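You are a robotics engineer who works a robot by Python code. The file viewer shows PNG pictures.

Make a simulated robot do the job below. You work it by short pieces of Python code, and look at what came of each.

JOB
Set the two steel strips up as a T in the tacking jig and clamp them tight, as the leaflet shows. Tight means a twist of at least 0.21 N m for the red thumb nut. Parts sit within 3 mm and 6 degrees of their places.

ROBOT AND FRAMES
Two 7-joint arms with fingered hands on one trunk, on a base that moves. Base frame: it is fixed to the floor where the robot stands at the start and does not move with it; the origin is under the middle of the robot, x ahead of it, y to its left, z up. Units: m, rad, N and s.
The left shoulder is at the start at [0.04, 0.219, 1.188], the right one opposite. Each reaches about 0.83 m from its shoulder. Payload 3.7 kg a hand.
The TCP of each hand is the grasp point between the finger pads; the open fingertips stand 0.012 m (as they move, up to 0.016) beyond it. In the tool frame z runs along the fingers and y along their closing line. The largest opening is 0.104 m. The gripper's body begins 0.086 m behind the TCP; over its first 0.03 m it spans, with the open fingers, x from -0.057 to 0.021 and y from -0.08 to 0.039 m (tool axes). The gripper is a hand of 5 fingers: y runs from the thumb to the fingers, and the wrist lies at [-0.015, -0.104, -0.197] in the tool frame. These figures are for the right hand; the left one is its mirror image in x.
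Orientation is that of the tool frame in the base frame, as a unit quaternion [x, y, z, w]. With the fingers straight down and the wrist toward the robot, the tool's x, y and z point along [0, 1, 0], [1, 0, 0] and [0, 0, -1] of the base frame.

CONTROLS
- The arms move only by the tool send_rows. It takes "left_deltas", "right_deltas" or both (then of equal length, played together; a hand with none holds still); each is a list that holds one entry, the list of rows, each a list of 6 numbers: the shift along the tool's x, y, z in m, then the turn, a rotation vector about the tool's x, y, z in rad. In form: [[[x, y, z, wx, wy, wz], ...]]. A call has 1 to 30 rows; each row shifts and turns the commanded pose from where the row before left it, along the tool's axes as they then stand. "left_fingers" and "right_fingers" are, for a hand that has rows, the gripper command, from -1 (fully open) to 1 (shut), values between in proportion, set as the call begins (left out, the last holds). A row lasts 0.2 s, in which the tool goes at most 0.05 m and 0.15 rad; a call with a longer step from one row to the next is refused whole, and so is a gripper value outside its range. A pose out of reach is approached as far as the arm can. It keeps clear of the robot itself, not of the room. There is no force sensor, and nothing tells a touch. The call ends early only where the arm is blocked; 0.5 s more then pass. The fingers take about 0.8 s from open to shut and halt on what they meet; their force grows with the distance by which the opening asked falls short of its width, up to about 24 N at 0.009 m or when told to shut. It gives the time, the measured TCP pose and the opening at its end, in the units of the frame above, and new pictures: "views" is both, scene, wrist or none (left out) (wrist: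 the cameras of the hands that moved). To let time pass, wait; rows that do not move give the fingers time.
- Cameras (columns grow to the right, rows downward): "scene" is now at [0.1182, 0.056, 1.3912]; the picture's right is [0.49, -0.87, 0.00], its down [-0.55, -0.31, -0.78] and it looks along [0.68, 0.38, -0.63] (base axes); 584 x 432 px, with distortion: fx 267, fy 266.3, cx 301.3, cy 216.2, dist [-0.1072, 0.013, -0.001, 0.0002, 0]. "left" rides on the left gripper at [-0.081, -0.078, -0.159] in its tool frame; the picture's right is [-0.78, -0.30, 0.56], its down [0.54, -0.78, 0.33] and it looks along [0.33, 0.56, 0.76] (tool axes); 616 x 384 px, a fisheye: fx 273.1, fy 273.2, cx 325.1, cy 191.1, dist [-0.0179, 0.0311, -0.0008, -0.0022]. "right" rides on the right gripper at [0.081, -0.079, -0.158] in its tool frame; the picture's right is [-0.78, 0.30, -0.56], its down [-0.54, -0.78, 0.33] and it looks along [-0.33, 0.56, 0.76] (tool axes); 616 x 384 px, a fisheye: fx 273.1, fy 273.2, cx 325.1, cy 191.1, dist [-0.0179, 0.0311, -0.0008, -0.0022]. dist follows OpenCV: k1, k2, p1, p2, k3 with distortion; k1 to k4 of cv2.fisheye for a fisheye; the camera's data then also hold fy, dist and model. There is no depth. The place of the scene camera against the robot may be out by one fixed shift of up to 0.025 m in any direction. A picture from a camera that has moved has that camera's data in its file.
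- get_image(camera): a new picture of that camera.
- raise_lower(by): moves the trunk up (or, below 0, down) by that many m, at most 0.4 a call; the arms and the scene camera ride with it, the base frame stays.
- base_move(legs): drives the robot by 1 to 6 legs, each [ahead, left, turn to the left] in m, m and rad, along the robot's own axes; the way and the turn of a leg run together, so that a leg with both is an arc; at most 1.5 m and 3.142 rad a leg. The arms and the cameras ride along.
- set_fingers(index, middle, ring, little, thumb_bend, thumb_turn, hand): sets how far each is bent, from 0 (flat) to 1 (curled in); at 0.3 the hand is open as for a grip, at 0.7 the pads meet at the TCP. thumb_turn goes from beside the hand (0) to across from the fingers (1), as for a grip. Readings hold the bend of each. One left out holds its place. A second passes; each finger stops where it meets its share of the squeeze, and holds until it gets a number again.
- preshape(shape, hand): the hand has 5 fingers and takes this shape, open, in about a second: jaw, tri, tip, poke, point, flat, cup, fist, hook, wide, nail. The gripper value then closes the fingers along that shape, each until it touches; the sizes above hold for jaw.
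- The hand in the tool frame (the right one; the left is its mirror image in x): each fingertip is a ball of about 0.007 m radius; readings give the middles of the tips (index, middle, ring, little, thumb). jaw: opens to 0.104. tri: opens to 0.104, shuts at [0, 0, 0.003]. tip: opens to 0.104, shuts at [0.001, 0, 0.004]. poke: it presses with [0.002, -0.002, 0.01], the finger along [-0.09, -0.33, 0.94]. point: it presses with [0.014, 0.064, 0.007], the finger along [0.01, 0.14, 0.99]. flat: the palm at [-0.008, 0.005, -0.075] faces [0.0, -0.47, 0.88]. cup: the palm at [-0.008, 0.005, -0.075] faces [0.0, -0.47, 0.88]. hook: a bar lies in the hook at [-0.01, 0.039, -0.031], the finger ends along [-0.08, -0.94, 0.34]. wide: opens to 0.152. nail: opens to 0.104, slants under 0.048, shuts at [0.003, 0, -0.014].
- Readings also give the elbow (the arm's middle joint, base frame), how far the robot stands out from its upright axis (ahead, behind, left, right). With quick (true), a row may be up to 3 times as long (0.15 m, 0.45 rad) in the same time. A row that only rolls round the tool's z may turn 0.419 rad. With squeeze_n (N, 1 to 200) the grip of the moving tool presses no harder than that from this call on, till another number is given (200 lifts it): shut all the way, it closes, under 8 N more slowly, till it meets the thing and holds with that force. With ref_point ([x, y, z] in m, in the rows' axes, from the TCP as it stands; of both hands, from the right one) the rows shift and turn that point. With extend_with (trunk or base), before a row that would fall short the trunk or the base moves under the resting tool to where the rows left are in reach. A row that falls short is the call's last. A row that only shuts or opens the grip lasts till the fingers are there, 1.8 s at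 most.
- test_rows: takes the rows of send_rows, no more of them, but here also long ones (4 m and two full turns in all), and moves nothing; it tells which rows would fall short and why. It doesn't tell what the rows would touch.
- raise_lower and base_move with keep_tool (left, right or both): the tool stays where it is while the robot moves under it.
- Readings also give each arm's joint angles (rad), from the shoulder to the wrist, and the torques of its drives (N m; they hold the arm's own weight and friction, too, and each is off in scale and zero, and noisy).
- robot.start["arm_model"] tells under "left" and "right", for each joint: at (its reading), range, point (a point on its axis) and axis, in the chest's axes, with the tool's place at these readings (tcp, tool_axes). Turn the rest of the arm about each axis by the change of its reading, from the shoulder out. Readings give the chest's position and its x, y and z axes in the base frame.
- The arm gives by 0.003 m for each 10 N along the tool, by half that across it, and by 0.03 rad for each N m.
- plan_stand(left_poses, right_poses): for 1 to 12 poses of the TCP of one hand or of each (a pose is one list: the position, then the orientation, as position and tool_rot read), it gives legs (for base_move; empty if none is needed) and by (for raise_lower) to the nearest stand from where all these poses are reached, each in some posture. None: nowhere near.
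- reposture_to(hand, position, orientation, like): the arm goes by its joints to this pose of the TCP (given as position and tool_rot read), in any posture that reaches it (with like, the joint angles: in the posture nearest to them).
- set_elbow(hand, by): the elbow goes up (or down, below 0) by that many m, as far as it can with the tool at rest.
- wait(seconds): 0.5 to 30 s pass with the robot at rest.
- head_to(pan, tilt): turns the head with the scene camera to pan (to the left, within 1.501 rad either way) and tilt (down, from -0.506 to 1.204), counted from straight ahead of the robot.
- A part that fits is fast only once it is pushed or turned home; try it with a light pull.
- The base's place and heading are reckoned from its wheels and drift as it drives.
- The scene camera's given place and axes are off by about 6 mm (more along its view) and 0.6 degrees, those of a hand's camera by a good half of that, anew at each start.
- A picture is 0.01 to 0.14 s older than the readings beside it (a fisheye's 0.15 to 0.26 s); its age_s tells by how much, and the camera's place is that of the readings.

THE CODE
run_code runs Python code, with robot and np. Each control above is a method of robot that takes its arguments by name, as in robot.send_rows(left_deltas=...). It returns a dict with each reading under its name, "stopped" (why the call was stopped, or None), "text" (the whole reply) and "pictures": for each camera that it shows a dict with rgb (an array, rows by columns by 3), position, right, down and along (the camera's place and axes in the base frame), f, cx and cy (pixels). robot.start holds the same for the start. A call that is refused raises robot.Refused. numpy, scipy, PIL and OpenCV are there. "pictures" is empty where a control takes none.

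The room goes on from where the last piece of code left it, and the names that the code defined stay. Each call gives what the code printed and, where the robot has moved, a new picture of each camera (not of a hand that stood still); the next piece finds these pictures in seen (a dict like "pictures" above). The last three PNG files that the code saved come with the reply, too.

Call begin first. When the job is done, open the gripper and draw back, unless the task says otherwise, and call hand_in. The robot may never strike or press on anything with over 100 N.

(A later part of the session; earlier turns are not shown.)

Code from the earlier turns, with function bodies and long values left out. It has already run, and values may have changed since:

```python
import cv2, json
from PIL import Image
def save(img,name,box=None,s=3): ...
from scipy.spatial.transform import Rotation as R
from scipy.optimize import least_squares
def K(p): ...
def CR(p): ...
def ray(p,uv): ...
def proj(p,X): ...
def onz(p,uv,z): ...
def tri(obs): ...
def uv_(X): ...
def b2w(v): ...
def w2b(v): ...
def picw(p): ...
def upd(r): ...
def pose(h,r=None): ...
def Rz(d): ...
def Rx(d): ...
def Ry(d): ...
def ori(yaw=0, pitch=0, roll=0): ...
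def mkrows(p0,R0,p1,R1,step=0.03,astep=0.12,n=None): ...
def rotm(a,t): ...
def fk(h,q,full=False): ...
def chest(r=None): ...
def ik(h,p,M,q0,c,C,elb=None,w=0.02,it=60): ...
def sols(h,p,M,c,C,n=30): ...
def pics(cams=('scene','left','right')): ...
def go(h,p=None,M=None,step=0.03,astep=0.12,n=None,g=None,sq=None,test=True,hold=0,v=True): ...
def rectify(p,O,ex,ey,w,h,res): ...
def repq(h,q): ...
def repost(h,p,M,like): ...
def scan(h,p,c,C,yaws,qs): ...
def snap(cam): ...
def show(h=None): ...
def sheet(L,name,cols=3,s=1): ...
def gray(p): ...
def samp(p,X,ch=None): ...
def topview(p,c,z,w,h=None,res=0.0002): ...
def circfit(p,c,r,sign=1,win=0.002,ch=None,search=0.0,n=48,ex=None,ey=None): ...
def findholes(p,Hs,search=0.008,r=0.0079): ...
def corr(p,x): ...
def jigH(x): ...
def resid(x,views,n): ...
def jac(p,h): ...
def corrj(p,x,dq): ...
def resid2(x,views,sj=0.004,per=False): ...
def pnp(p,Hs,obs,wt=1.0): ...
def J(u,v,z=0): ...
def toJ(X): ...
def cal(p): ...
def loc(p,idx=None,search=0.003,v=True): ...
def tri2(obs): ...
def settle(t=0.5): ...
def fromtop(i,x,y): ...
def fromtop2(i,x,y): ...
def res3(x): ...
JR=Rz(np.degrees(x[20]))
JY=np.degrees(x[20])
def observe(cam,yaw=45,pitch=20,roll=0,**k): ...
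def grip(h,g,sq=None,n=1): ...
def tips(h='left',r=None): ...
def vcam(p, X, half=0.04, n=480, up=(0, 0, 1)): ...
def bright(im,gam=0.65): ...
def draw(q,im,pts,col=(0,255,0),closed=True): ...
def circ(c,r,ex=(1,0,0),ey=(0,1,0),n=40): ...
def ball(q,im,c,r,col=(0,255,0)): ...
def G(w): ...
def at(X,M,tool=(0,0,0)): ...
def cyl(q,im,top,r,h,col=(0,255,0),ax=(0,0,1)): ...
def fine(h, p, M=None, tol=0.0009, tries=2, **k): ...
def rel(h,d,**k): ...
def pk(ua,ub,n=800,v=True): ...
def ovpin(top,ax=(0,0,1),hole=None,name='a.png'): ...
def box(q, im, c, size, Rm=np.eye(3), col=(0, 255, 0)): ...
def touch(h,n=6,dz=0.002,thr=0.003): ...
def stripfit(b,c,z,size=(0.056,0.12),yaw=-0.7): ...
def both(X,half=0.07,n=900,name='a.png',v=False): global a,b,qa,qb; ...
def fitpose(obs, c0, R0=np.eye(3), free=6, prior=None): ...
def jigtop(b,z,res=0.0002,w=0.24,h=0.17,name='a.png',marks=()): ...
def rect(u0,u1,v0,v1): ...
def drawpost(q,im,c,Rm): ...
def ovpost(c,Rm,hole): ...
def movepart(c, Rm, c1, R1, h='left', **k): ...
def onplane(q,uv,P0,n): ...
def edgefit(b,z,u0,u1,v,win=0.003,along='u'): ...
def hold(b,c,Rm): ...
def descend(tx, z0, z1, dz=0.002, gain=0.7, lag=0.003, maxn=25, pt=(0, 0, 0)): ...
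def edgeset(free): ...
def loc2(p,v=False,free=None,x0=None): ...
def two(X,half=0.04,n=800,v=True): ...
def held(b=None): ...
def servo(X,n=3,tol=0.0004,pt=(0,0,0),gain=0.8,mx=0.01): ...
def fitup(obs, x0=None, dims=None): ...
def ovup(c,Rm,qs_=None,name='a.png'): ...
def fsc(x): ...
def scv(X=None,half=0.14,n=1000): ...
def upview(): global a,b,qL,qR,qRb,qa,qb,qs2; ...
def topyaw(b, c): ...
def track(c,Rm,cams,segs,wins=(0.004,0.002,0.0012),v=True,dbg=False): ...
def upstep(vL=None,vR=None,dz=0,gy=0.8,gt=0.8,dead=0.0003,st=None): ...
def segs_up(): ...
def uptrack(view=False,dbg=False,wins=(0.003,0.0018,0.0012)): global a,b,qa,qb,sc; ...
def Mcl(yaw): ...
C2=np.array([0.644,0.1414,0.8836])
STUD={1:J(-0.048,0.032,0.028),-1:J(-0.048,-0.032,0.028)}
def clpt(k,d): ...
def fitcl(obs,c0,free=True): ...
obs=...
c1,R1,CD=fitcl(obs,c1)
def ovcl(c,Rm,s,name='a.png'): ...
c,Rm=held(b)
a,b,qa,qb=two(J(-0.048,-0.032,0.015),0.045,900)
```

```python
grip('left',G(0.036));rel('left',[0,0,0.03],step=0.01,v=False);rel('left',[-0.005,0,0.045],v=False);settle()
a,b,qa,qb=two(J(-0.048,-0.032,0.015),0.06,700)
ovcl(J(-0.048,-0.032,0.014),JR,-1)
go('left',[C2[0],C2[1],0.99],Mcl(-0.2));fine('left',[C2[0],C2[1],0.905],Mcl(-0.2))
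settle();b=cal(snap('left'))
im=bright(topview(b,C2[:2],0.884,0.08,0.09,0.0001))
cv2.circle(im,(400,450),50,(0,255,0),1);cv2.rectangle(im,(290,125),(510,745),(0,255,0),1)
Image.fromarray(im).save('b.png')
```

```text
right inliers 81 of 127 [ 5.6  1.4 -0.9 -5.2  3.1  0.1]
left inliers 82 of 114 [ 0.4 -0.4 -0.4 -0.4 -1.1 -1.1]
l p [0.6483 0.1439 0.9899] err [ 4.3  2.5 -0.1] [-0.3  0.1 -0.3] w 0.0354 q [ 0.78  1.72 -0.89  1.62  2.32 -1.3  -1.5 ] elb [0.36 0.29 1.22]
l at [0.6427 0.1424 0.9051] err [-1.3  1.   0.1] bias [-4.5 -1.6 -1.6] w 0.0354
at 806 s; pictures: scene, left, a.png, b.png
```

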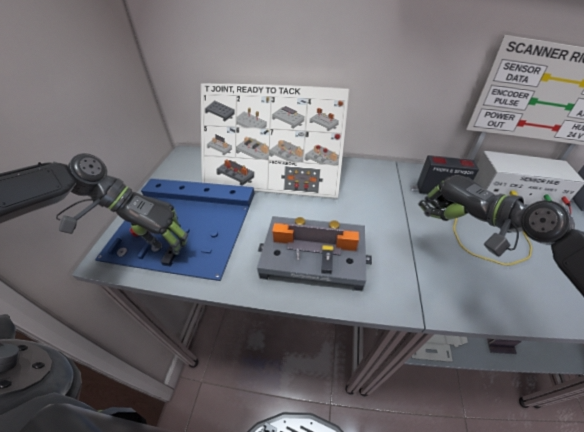

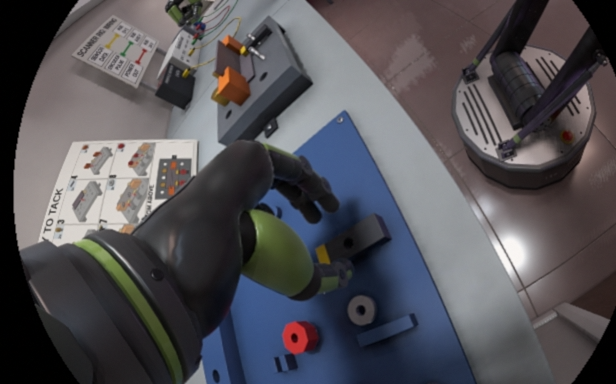

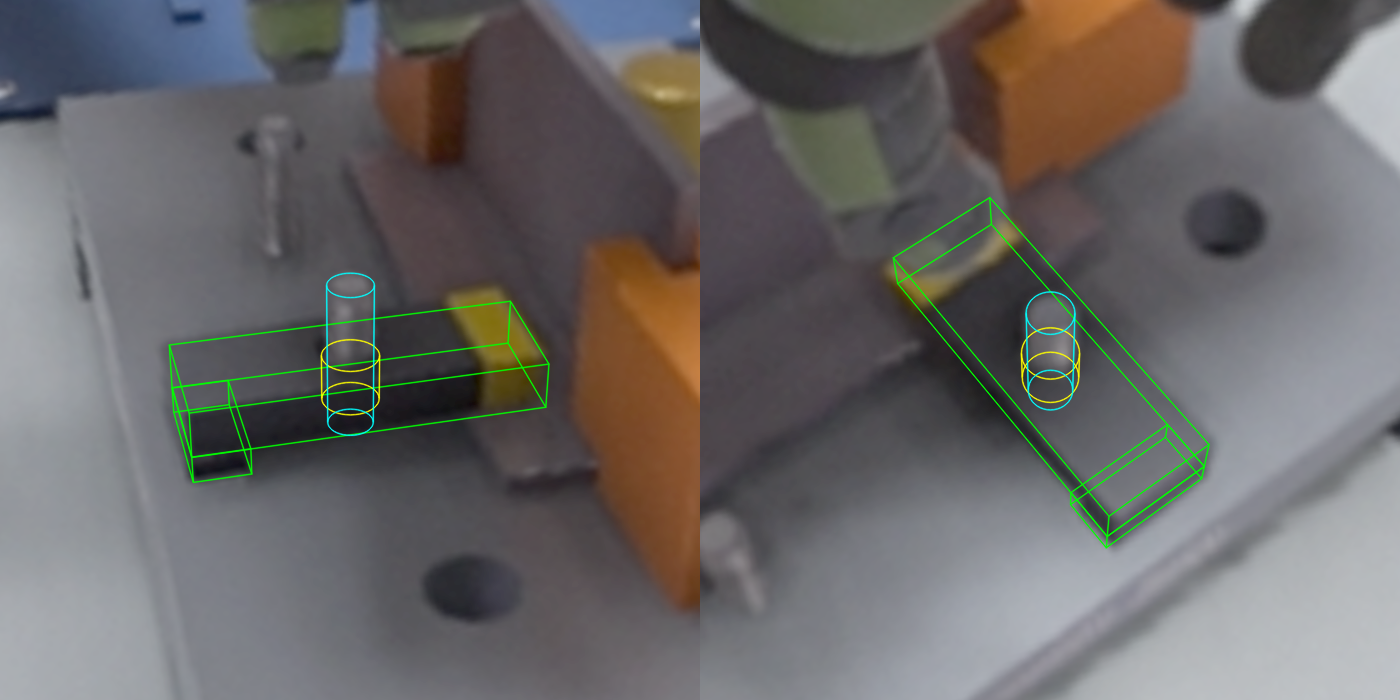

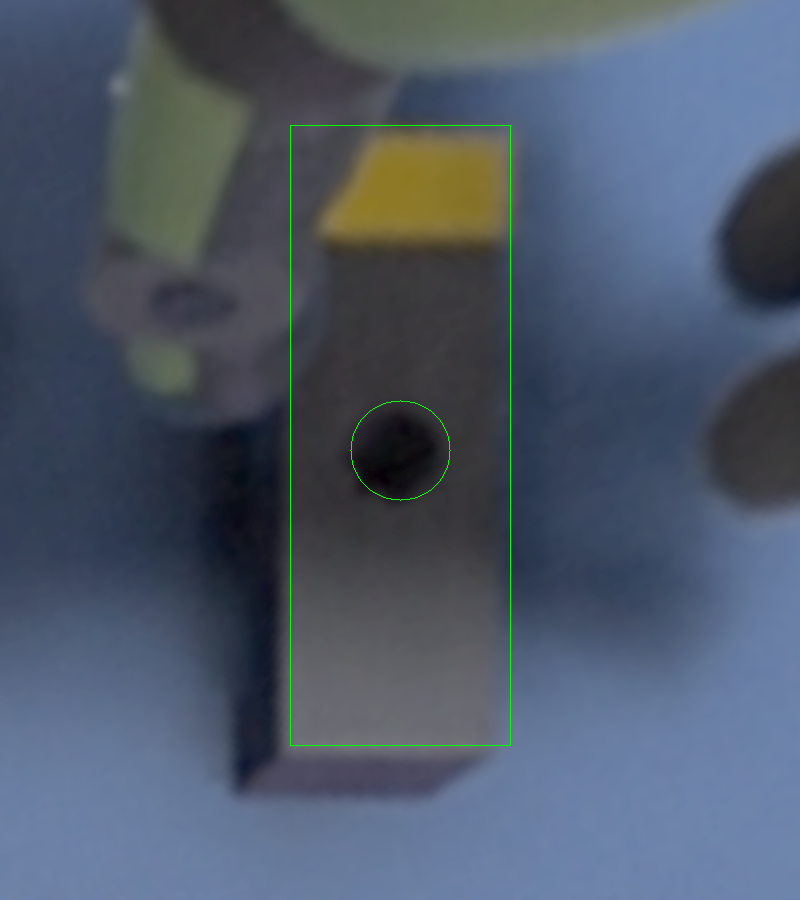

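```python
fine('left',[0.6430,0.1420,0.8838],Mcl(-0.2),step=0.006)
r=grip('left',1,sq=13);r=settle();print(r['left_grip_width'],np.round(np.array(r['left_fingertips'])[[0,1,4]]*1000,1));show('left')
rel('left',[0,0,0.012],step=0.004);r=settle();print(r['left_grip_width'])
if r['left_grip_width']>0.012:
    rel('left',[0,0,0.09],step=0.015,v=False)
    go('left',J(-0.055,0.032,0.08),Mcl(JY),step=0.022,v=False);fine('left',J(-0.049,0.032,0.048),Mcl(JY),step=0.01)
    a,b,qa,qb=two(J(-0.048,0.032,0.035),0.045,900)
    sheet([bright(qa['rgb']),bright(qb['rgb'])],'a.png',2)
```

```text
l at [0.6425 0.1413 0.8844] err [-0.5 -0.7  0.6] bias [-4.  -1.3 -0.4] w 0.0354
0.0164 [[ -9.2  15.6   3.6]
 [  8.5  16.6   3.5]
 [ -0.1 -16.3   3.7]]
l p [0.643  0.141  0.8841] err [4.  0.2 0.7] [-0.1 -0.1 -0.3] w 0.0164 q [ 0.67  1.64 -1.08  1.58  2.35 -1.06 -1.69] elb [0.38 0.29 1.2 ]
l p [0.6441 0.1419 0.8974] err [5.1 1.2 2. ] [-0.1 -0.1 -0.3] w 0.0165 q [ 0.68  1.66 -1.06  1.6   2.34 -1.08 -1.67] elb [0.38 0.29 1.2 ]
0.0165
l at [ 0.6519 -0.1649  0.9548] err [ 0.9  1.1 -0.5] bias [-3.5 -1.  -0. ] w 0.0166
right inliers 90 of 131 [ 6.   1.6 -1.1 -4.5  2.7 -0.3]
left inliers 67 of 116 [ 1.6 -0.6 -0.1 -0.1  0.1 -3. ]
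at 821 s; pictures: scene, left, a.png
```

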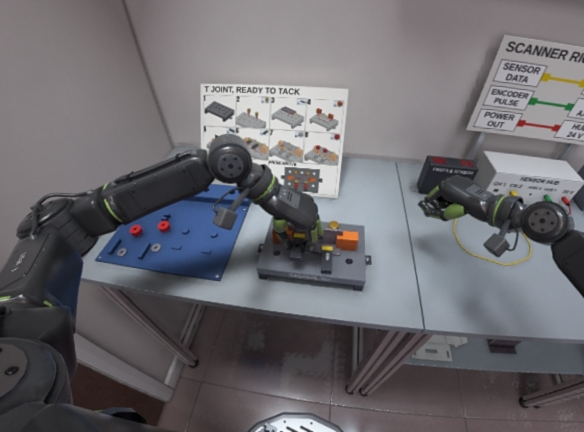

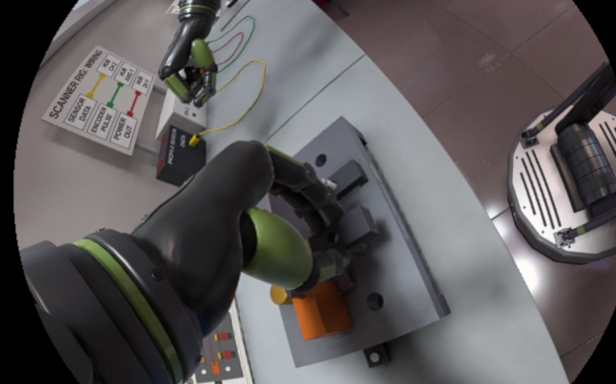

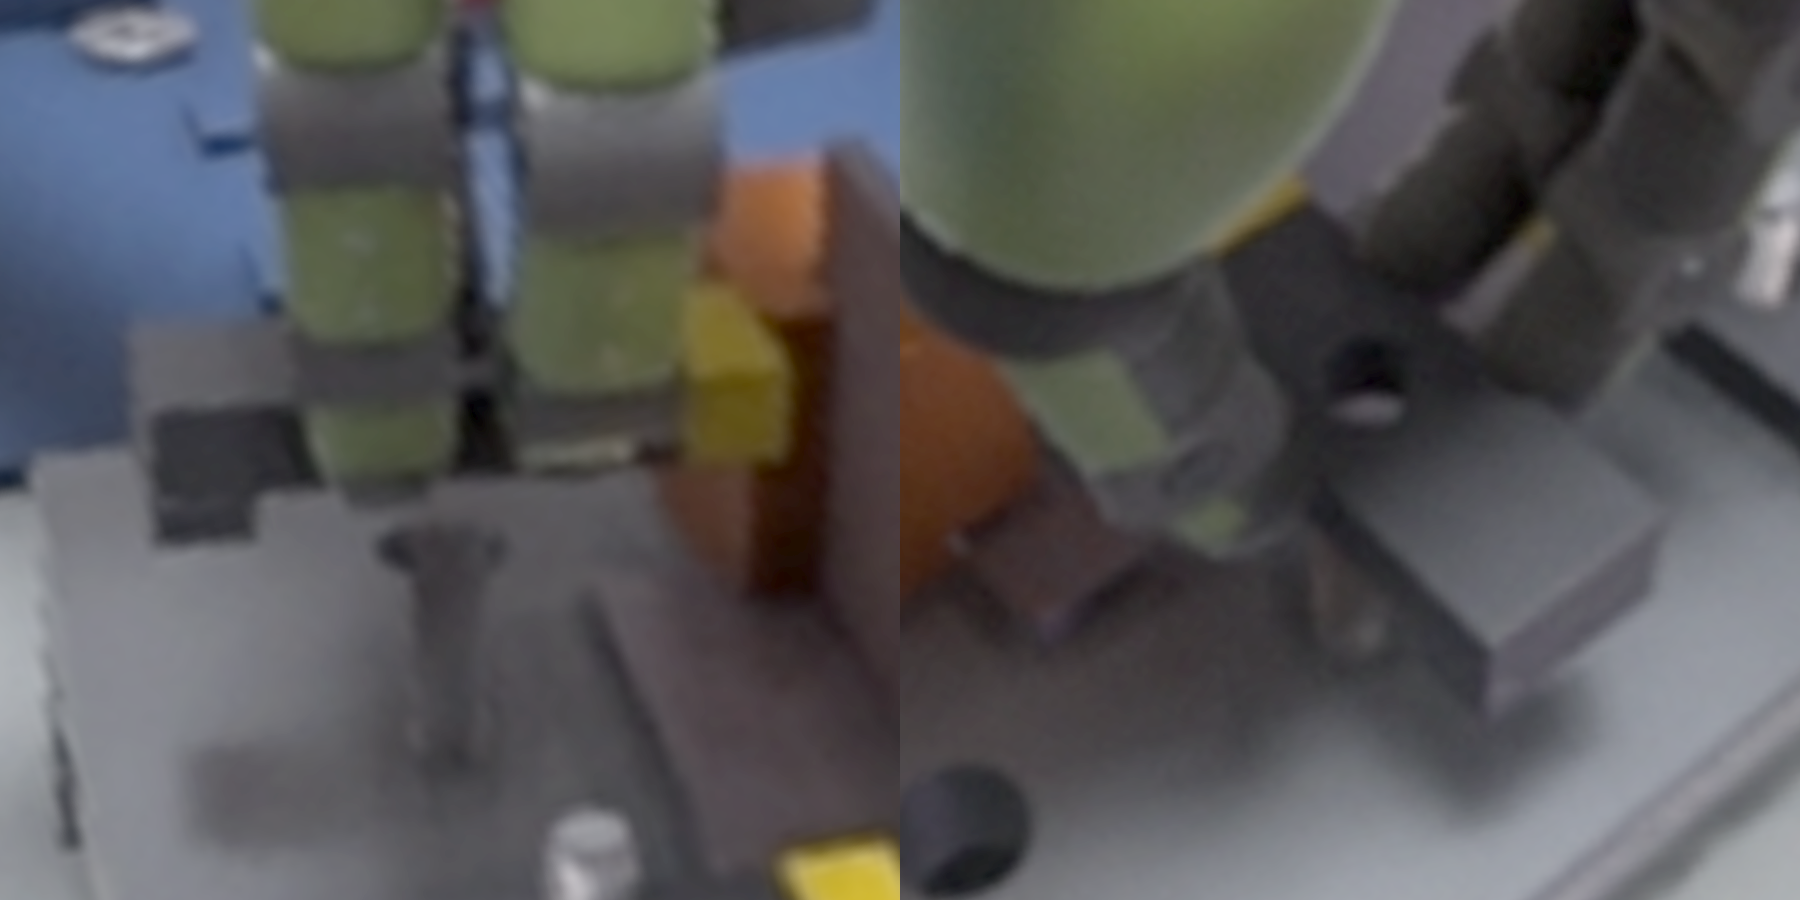

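```python
CD=np.array([0.0216,0.009,0.014,0.032,-0.0298])
obs=[(qa,(129,325),'hl'),(qa,(151,413),'hr'),(qa,(156,547),'hrb'),(qa,(786,372),'nr'),(qa,(784,460),'nrb'),(qa,(256,539),'fb'),(qa,(256,493),'ft'),
(qb,(588,651),'hl'),(qb,(765,517),'hr'),(qb,(588,717),'hlb'),(qb,(467,380),'o')]
c1,R1,_=fitcl(obs,J(-0.048,0.032,0.048),free=False)
hold(b,c1,R1)
movepart(c1,R1,J(-0.048,0.032,0.044),JR,step=0.003,astep=0.02);settle()
servo((-0.048,0.032,0.040))
a,b,qa,qb=two(J(-0.048,0.032,0.03),0.045,900)
c,Rm=held(b);print(np.degrees(R.from_matrix(JR.T@Rm).as_rotvec()));ovcl(c,Rm,1)
```

```text
J [-49.   30.7  46.4] rot [-0.7  0.6 -0.8] dims [ 21.6   9.   14.   32.  -29.8] [ 0.  3. -1. -1. -2. -1.  2. -1. -1.  1.  2.  0.  1. -1.  2. -2.  2. -0. -3.  9. -0. -0.  0.  0.  0.  0.  0.]
l p [ 0.6516 -0.1659  0.954 ] err [ 3.2 -0.1  1.1] [-0.3  0.2 -0.2] w 0.0167 q [ 1.    1.01 -0.97  1.96  1.55 -1.17 -0.48] elb [0.51 0.19 1.1 ]
servo [-47.4  31.9  39.8]
right inliers 85 of 128 [ 6.   1.6 -1.2 -4.5  2.9  0.4]
left inliers 72 of 115 [ 0.6 -0.8 -0.6  1.2 -0.2 -1.6]
[-0.0424  0.2025 -0.4192]
at 825 s; pictures: scene, left, a.png
```

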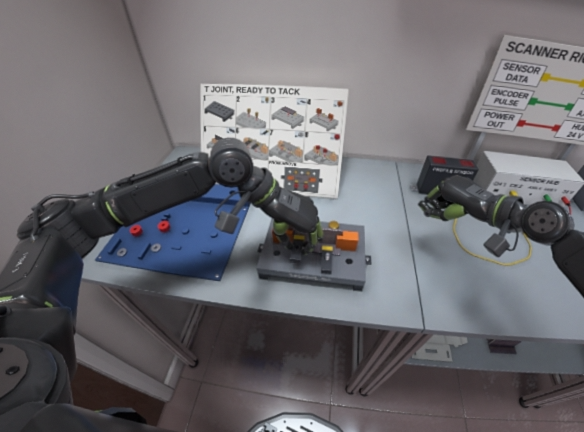

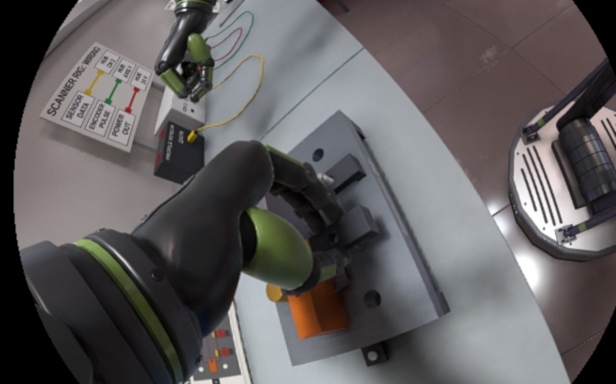

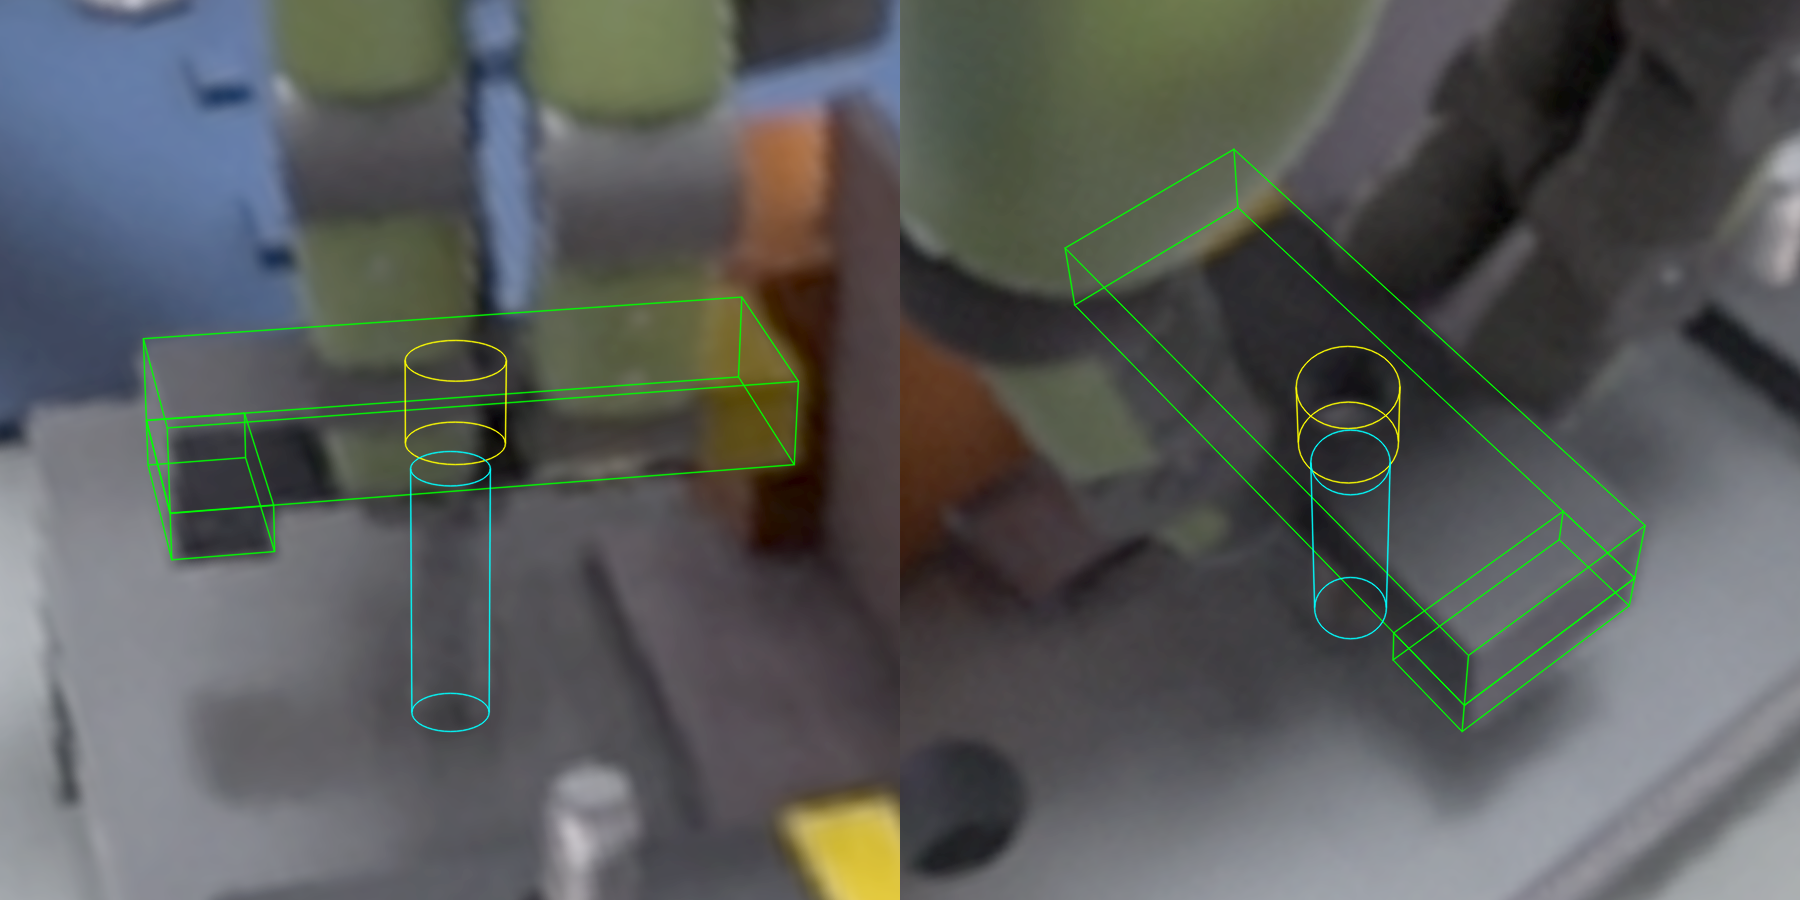

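```python
ok=descend((-0.0482,0.032),0.037,0.030,dz=0.0015,lag=0.0025)
if ok: ok=descend((-0.0482,0.032),0.015,0.0132,dz=0.0025,lag=0.0025)
a,b,qa,qb=two(J(-0.048,0.032,0.015),0.045,900)
ovcl(J(-0.048,0.032,0.014),JR,1)
```

```text
[-47.5  31.9  39.9] lag 0.0 yaw -0.4
[-48.2  31.8  39.1] lag -0.3 yaw -0.4
[-48.   31.9  37.7] lag -0.2 yaw -0.4
[-48.7  31.9  36.1] lag -0.2 yaw -0.3
[-48.2  32.1  35. ] lag 0.1 yaw -0.4
[-48.   32.3  33.6] lag 0.2 yaw -0.3
[-47.5  31.9  31.5] lag -0.3 yaw -0.3
[-48.4  31.7  30. ] lag -0.4 yaw -0.3
[-48.2  31.9  29.6] lag -0.4 yaw -0.4
[-48.2  32.   29.7] lag 0.0 yaw -0.4
[-47.9  32.1  27.4] lag 0.3 yaw -0.4
[-47.7  32.2  25. ] lag 0.4 yaw -0.4
[-48.4  32.1  22.3] lag 0.1 yaw -0.4
[-48.3  32.2  20. ] lag 0.4 yaw -0.4
[-48.   31.3  17.3] lag 0.1 yaw -0.3
[-47.7  31.5  16.9] lag 0.2 yaw -0.3
[-48.8  32.2  14.9] lag 0.7 yaw -0.4
[-48.8  32.1  14.6] lag 1.4 yaw -0.4
right inliers 78 of 122 [ 6.   1.5 -1.1 -4.5  3.  -0.2]
left inliers 82 of 112 [ 1.1 -0.4 -0.7  1.   0.4 -1.3]
at 841 s; pictures: scene, left, a.png
```

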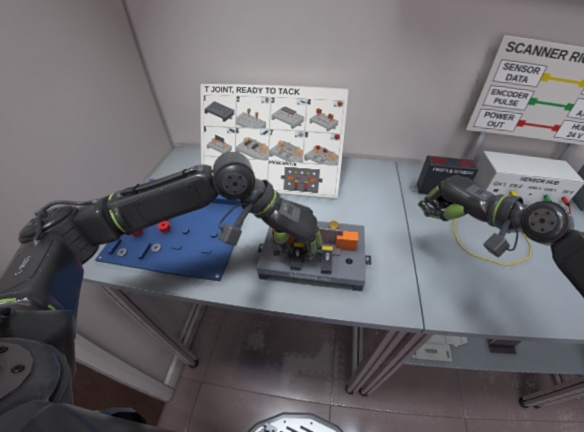

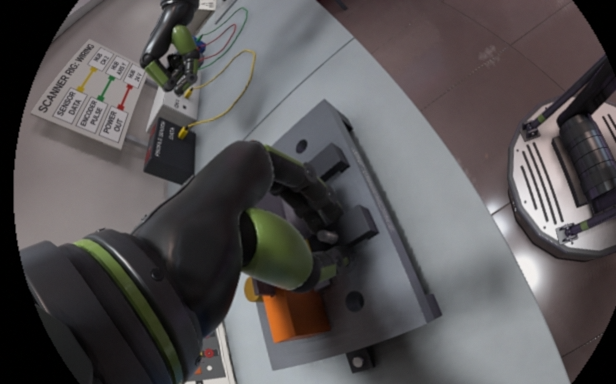

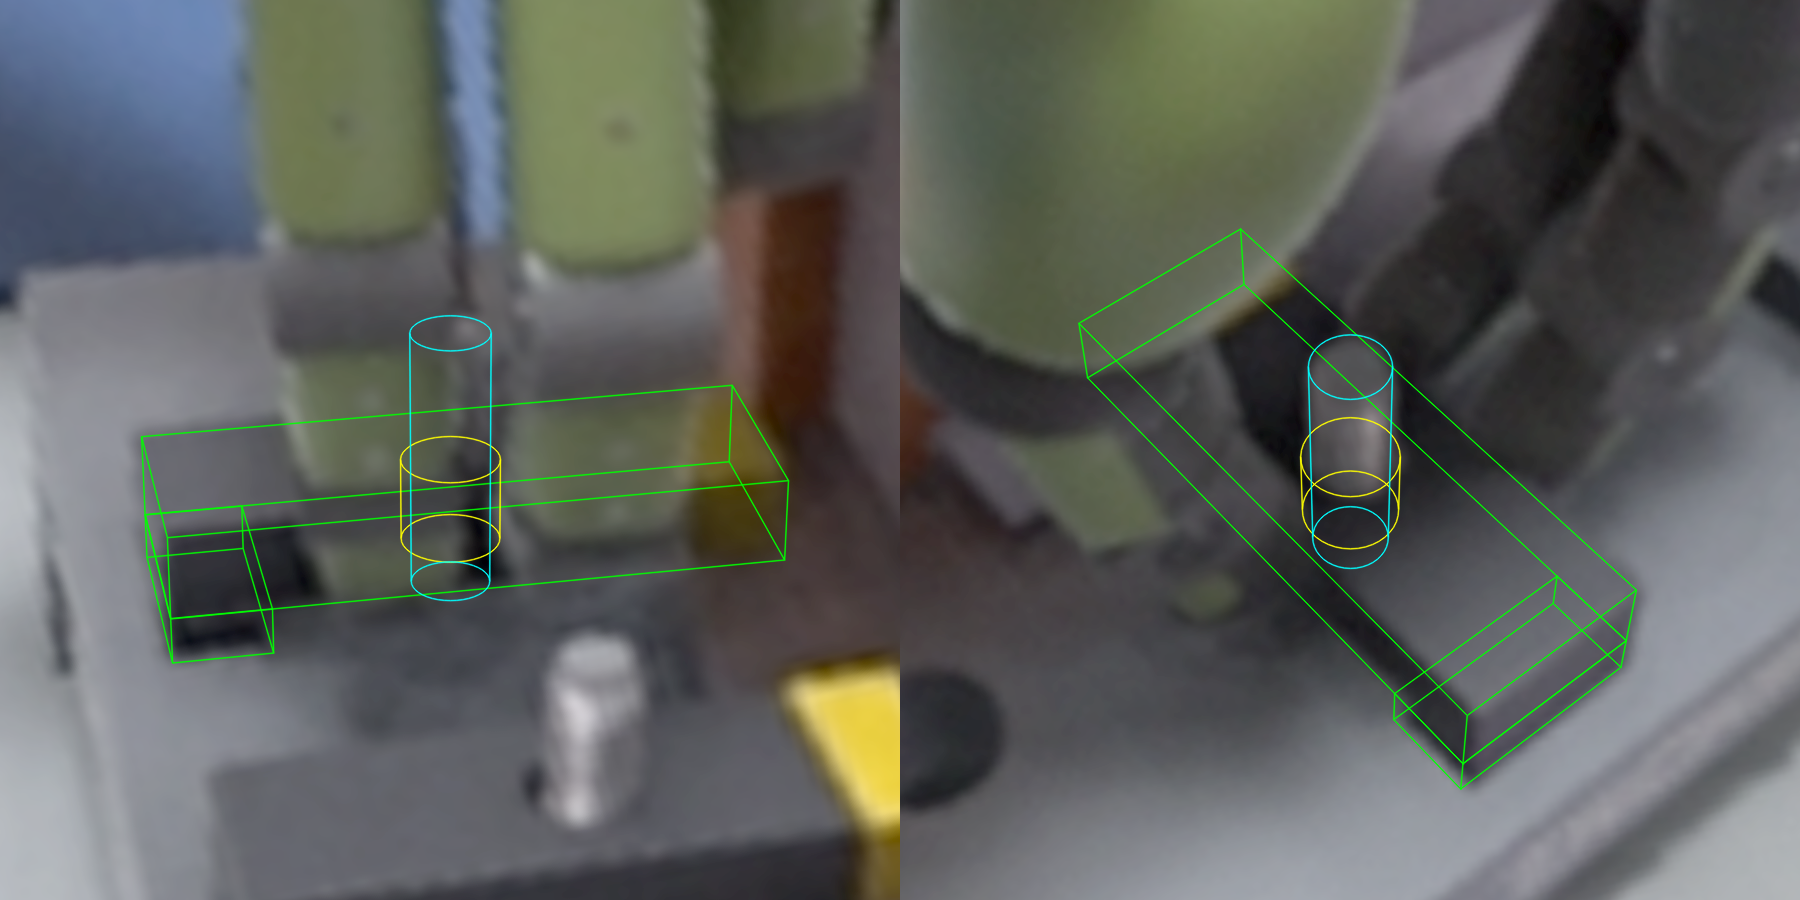

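```python
grip('left',G(0.036));rel('left',[0,0,0.03],step=0.01,v=False);rel('left',[-0.005,0,0.055],v=False)
go('left',J(0.02,0.10,0.09),ori(JY));settle()
def jigcheck(z=0.014):
    global a,b
    b=loc2(snap('left'),True);a=loc2(snap('right'),True)
    im=bright(rectify(b,J(0.06,0.10,z),-JR[:,1],-JR[:,0],0.2,0.155,0.00015))
    for s_ in(1,-1):
        m=rect(-.0778,-.016,s_*.032-.011,s_*.032+.011)
        pts=np.array([[(0.1-v)/0.00015,(0.06-u)/0.00015] for u,v in m]);cv2.polylines(im,[np.round(pts*16).astype(np.int32)],True,(0,255,0),1,cv2.LINE_AA,4)
    Image.fromarray(im).save('b.png')
    Image.fromarray(bright(vcam(a,J(-0.04,0,0.02),0.07,1000)['rgb'])).save('a.png')
jigcheck()
```

```text
l p [ 0.7245 -0.0981  0.9973] err [3.8 0.5 0. ] [-0.1  0.2  0. ] w 0.0358 q [ 1.11  0.99 -0.96  2.08  0.84 -1.64  1.16] elb [0.52 0.18 1.11]
left inliers 134 of 207 [-0.1 -0.   1.  -0.5 -2.1 -2. ]
right inliers 83 of 128 [ 5.8  1.3 -1.2 -4.7  2.8  0.3]
at 848 s; pictures: scene, left, b.png, a.png
```

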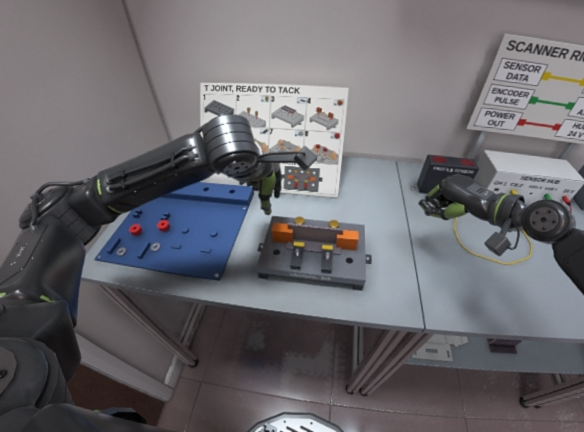

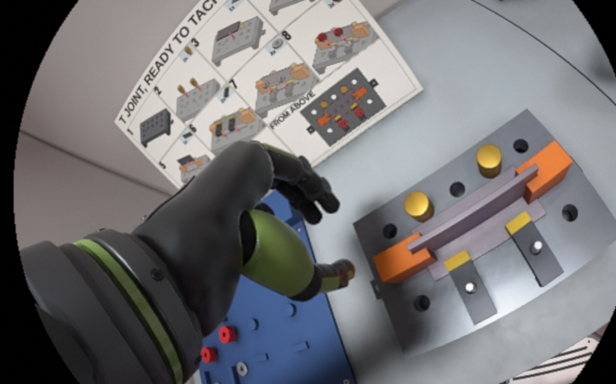

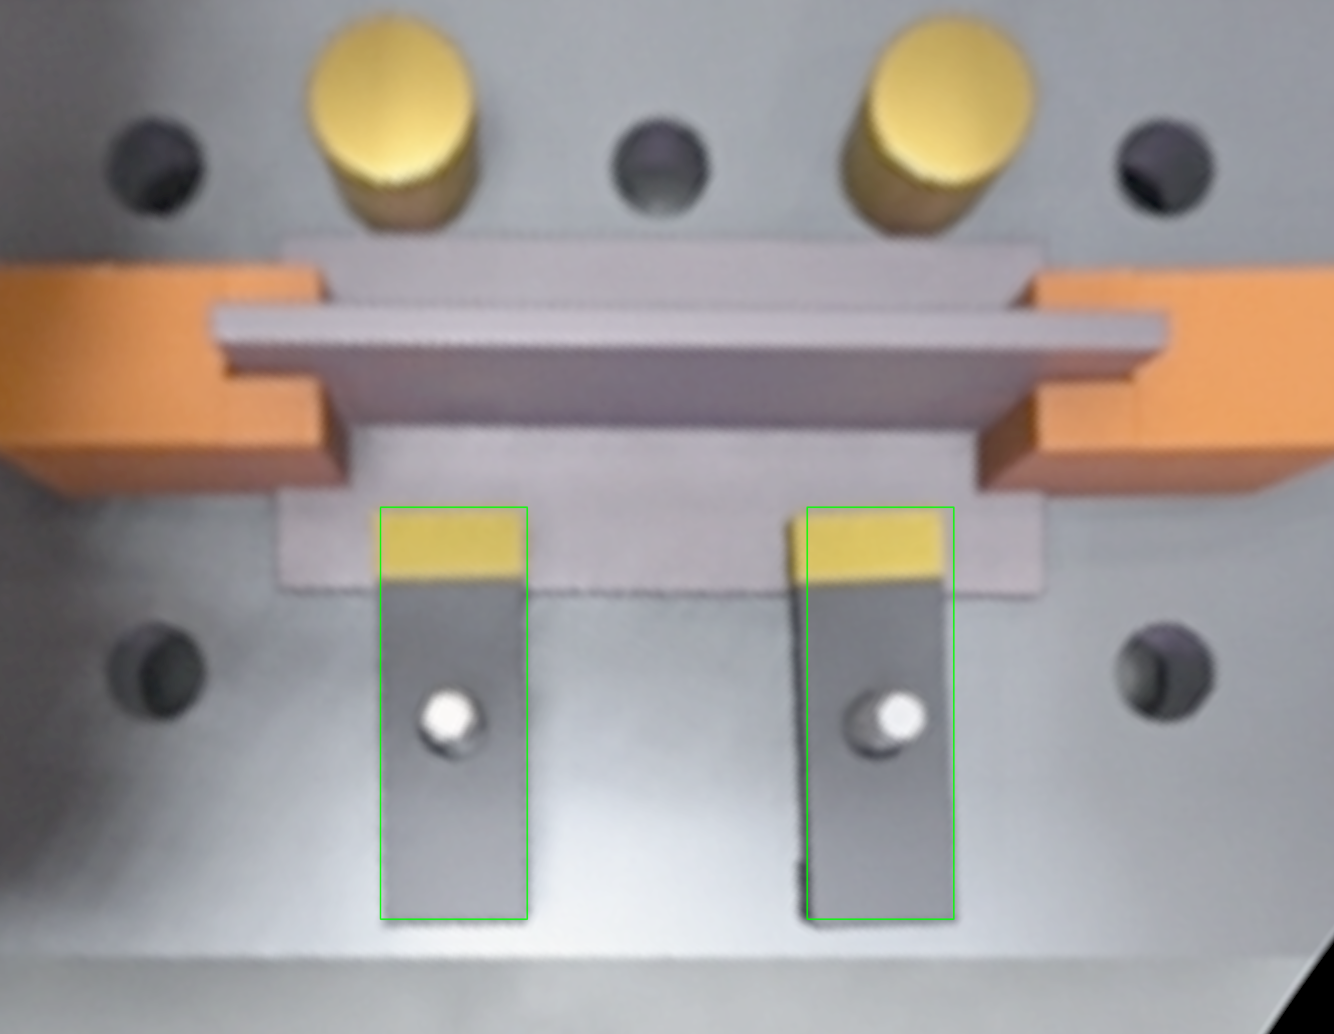

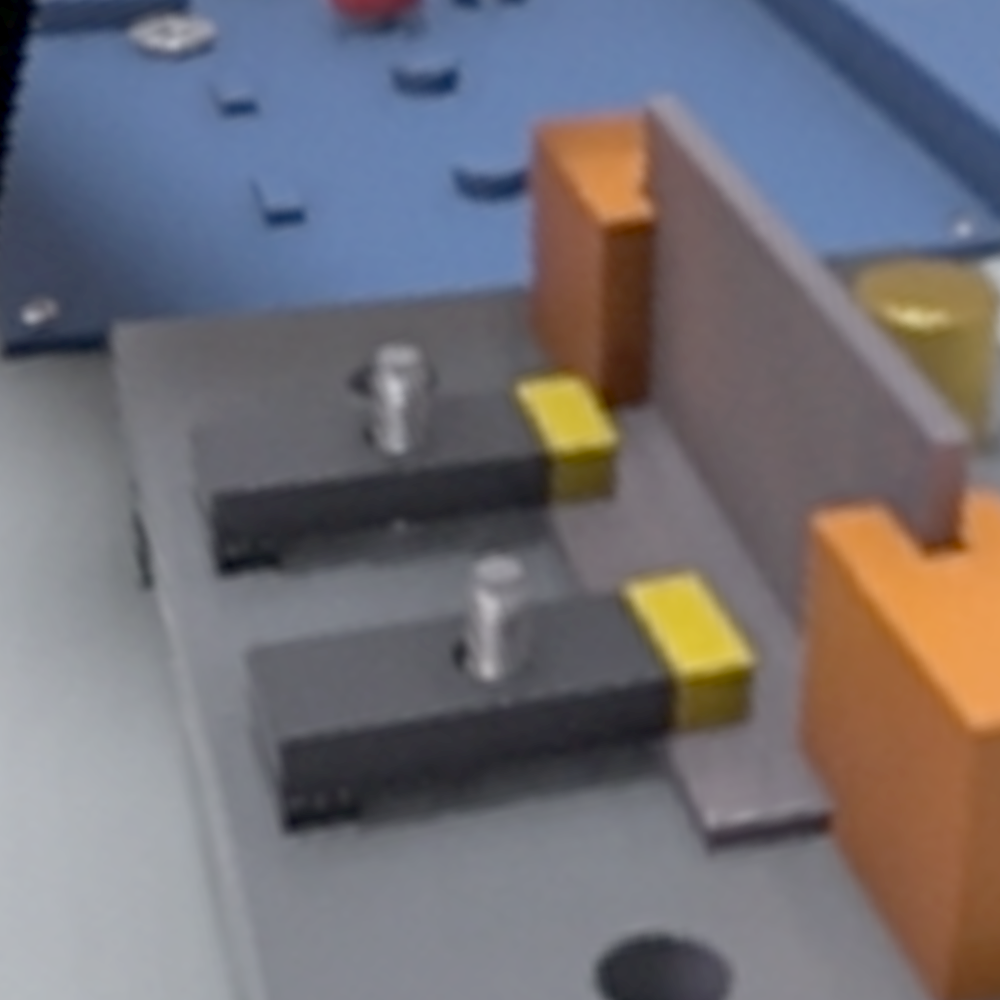

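```python
r=upd(robot.preshape(shape='nail',hand='left'));r=grip('left',G(0.034));r=settle()
print(r['left_grip_width'],np.round(np.array(r['left_fingertips'])*1000,1))
go('left',J(-0.11,0.0,0.045),ori(JY)) if False else None
go('left',J(-0.06,0.06,0.075),ori(JY));settle()
a,b,qa,qb=two(J(-0.06,0.06,0.10),0.07,900)
p,M=pose('left')
ims=[]
for q in(qa,qb):
    im=bright(q['rgb'])
    for y in np.arange(-0.05,0.051,0.01): draw(q,im,[p+M@np.array([0.0,y,0]),p+M@np.array([0.0,y,-0.06])],(0,255,0),False)
    for z in np.arange(0,-0.061,-0.01): draw(q,im,[p+M@np.array([0.0,-0.05,z]),p+M@np.array([0.0,0.05,z])],(0,255,0),False)
    ims.append(im)
sheet([ims[0],bright(qb['rgb'])],'a.png',2)
```

```text
0.0342 [[ -2.   23.7 -13.9]
 [  8.5  -3.6 -47.5]
 [ 25.1  -7.8 -54.9]
 [ 37.5  -8.1 -62.1]
 [ -1.9 -25.3 -14.9]]
l p [ 0.6448 -0.1369  0.9825] err [4.5 1.  0.2] [-0.1  0.1  0. ] w 0.0343 q [ 1.06  0.9  -1.02  2.33  0.75 -1.84  1.41] elb [0.53 0.16 1.1 ]
right inliers 79 of 122 [ 5.8  1.5 -1.1 -4.5  2.8  0.1]
left inliers 111 of 154 [ 0.1  0.6 -1.1  0.4 -0.3 -0.8]
at 852 s; pictures: scene, left, a.png
```

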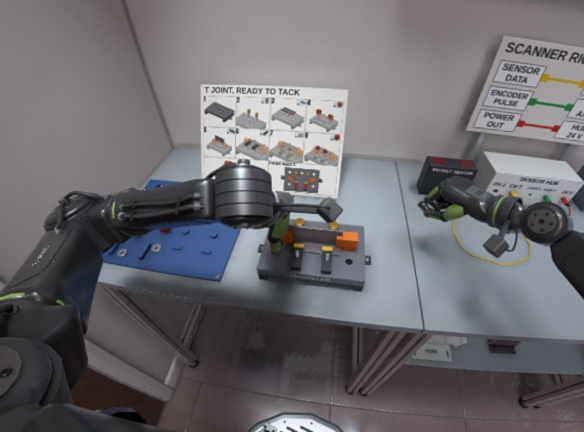

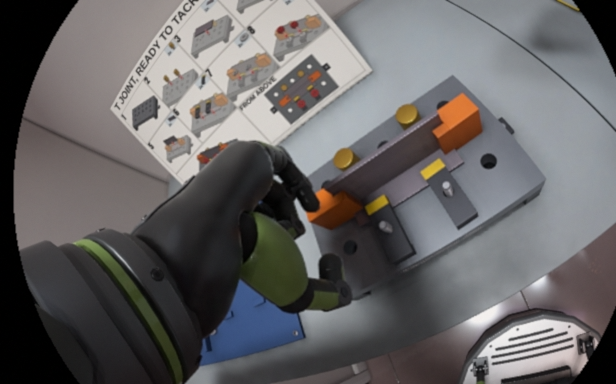

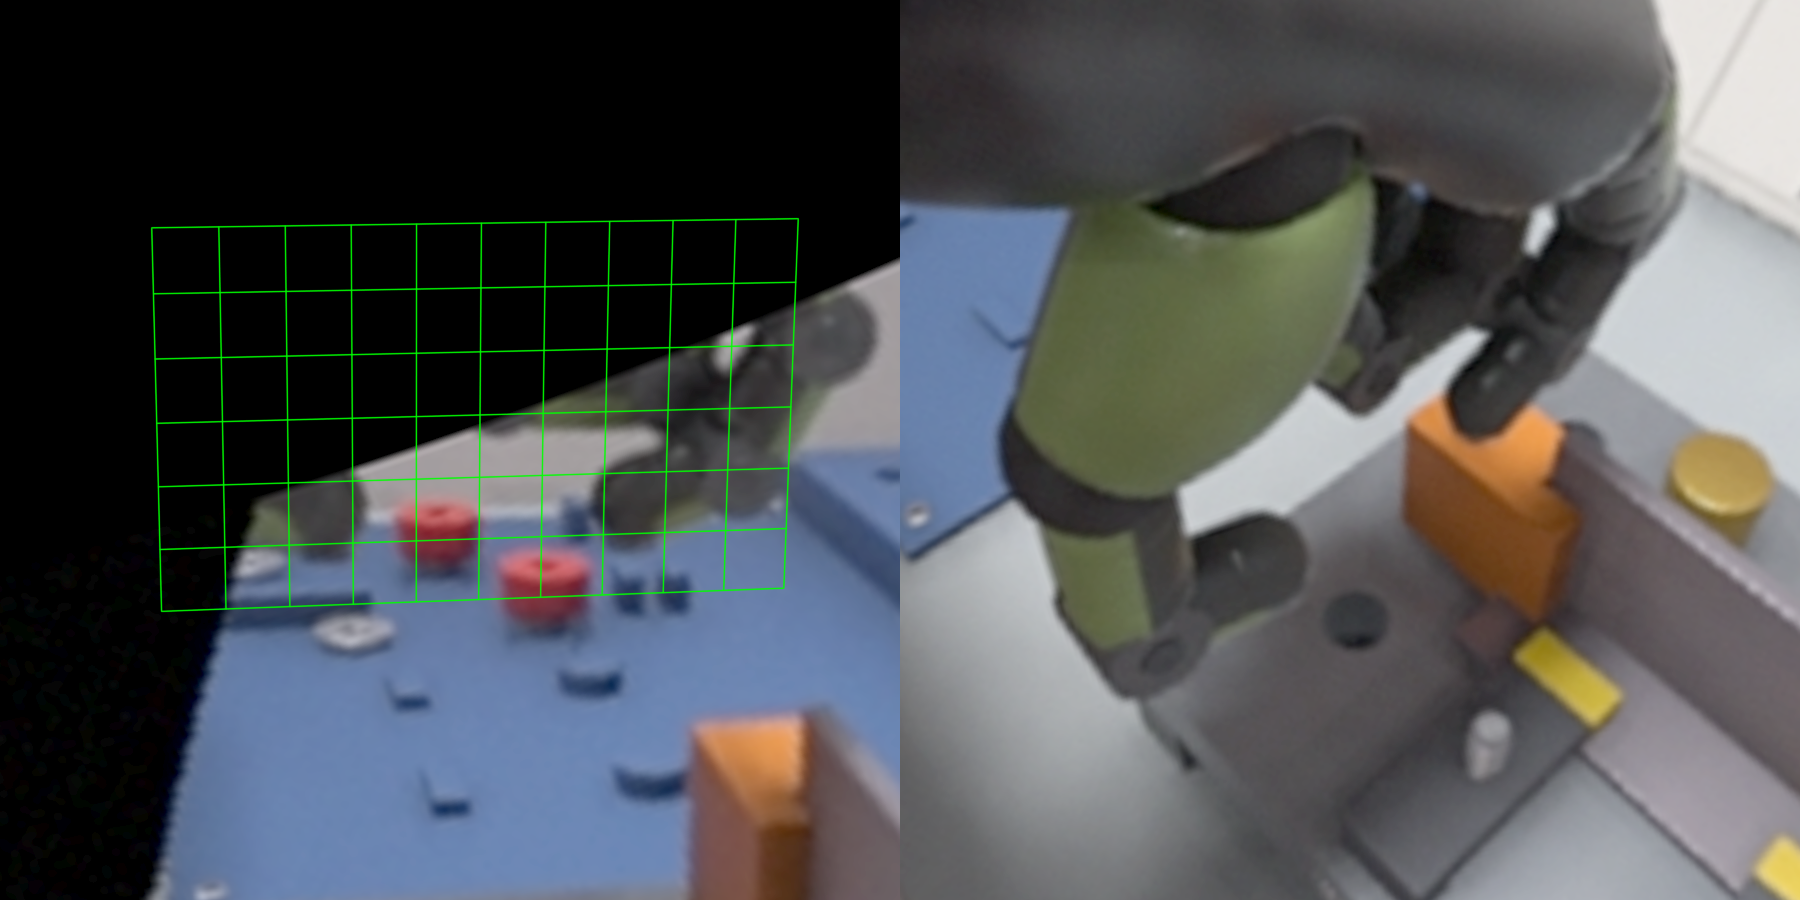

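```python
W1=np.array([0.660,0.1934,0.8725]);W2=np.array([0.6329,0.2773,0.8723])
NO=np.array([-0.002,-0.0008,0])
rel('left',[0,0,0.02],v=False)
go('left',[0.67,0.10,0.99],ori(10))
Mw=ori(30)
ok=go('left',np.r_[(W1-Mw@NO)[:2],0.95],Mw)
if ok:
    fine('left',np.r_[(W1-Mw@NO)[:2],0.895],Mw);settle();b=cal(snap('left'));v1=b
    im=bright(topview(b,W1[:2]+[0.02,0],0.8725,0.12,0.14,0.00012));cv2.circle(im,(500,750),100,(0,255,0),1);Image.fromarray(im).save('b.png')
    both(W1+[0.02,0,0.01],0.06,800)
```

```text
l p [0.674  0.1002 0.9902] err [4.  0.2 0.2] [-0.1  0.2  0. ] w 0.0343 q [ 0.88  1.74 -0.94  2.23  1.04 -1.14  1.16] elb [0.35 0.3  1.22]
l p [0.6631 0.1962 0.9498] err [ 3.4  0.7 -0.2] [-0.2 -0.1 -0.2] w 0.0343 q [ 0.81  1.87 -1.11  2.13  0.92 -1.04  1.43] elb [0.33 0.3  1.25]
l at [0.6594 0.1953 0.8956] err [-0.3 -0.2  0.6] bias [-5.  -1.6 -0. ] w 0.0343
at 861 s; pictures: scene, left, b.png, a.png
```

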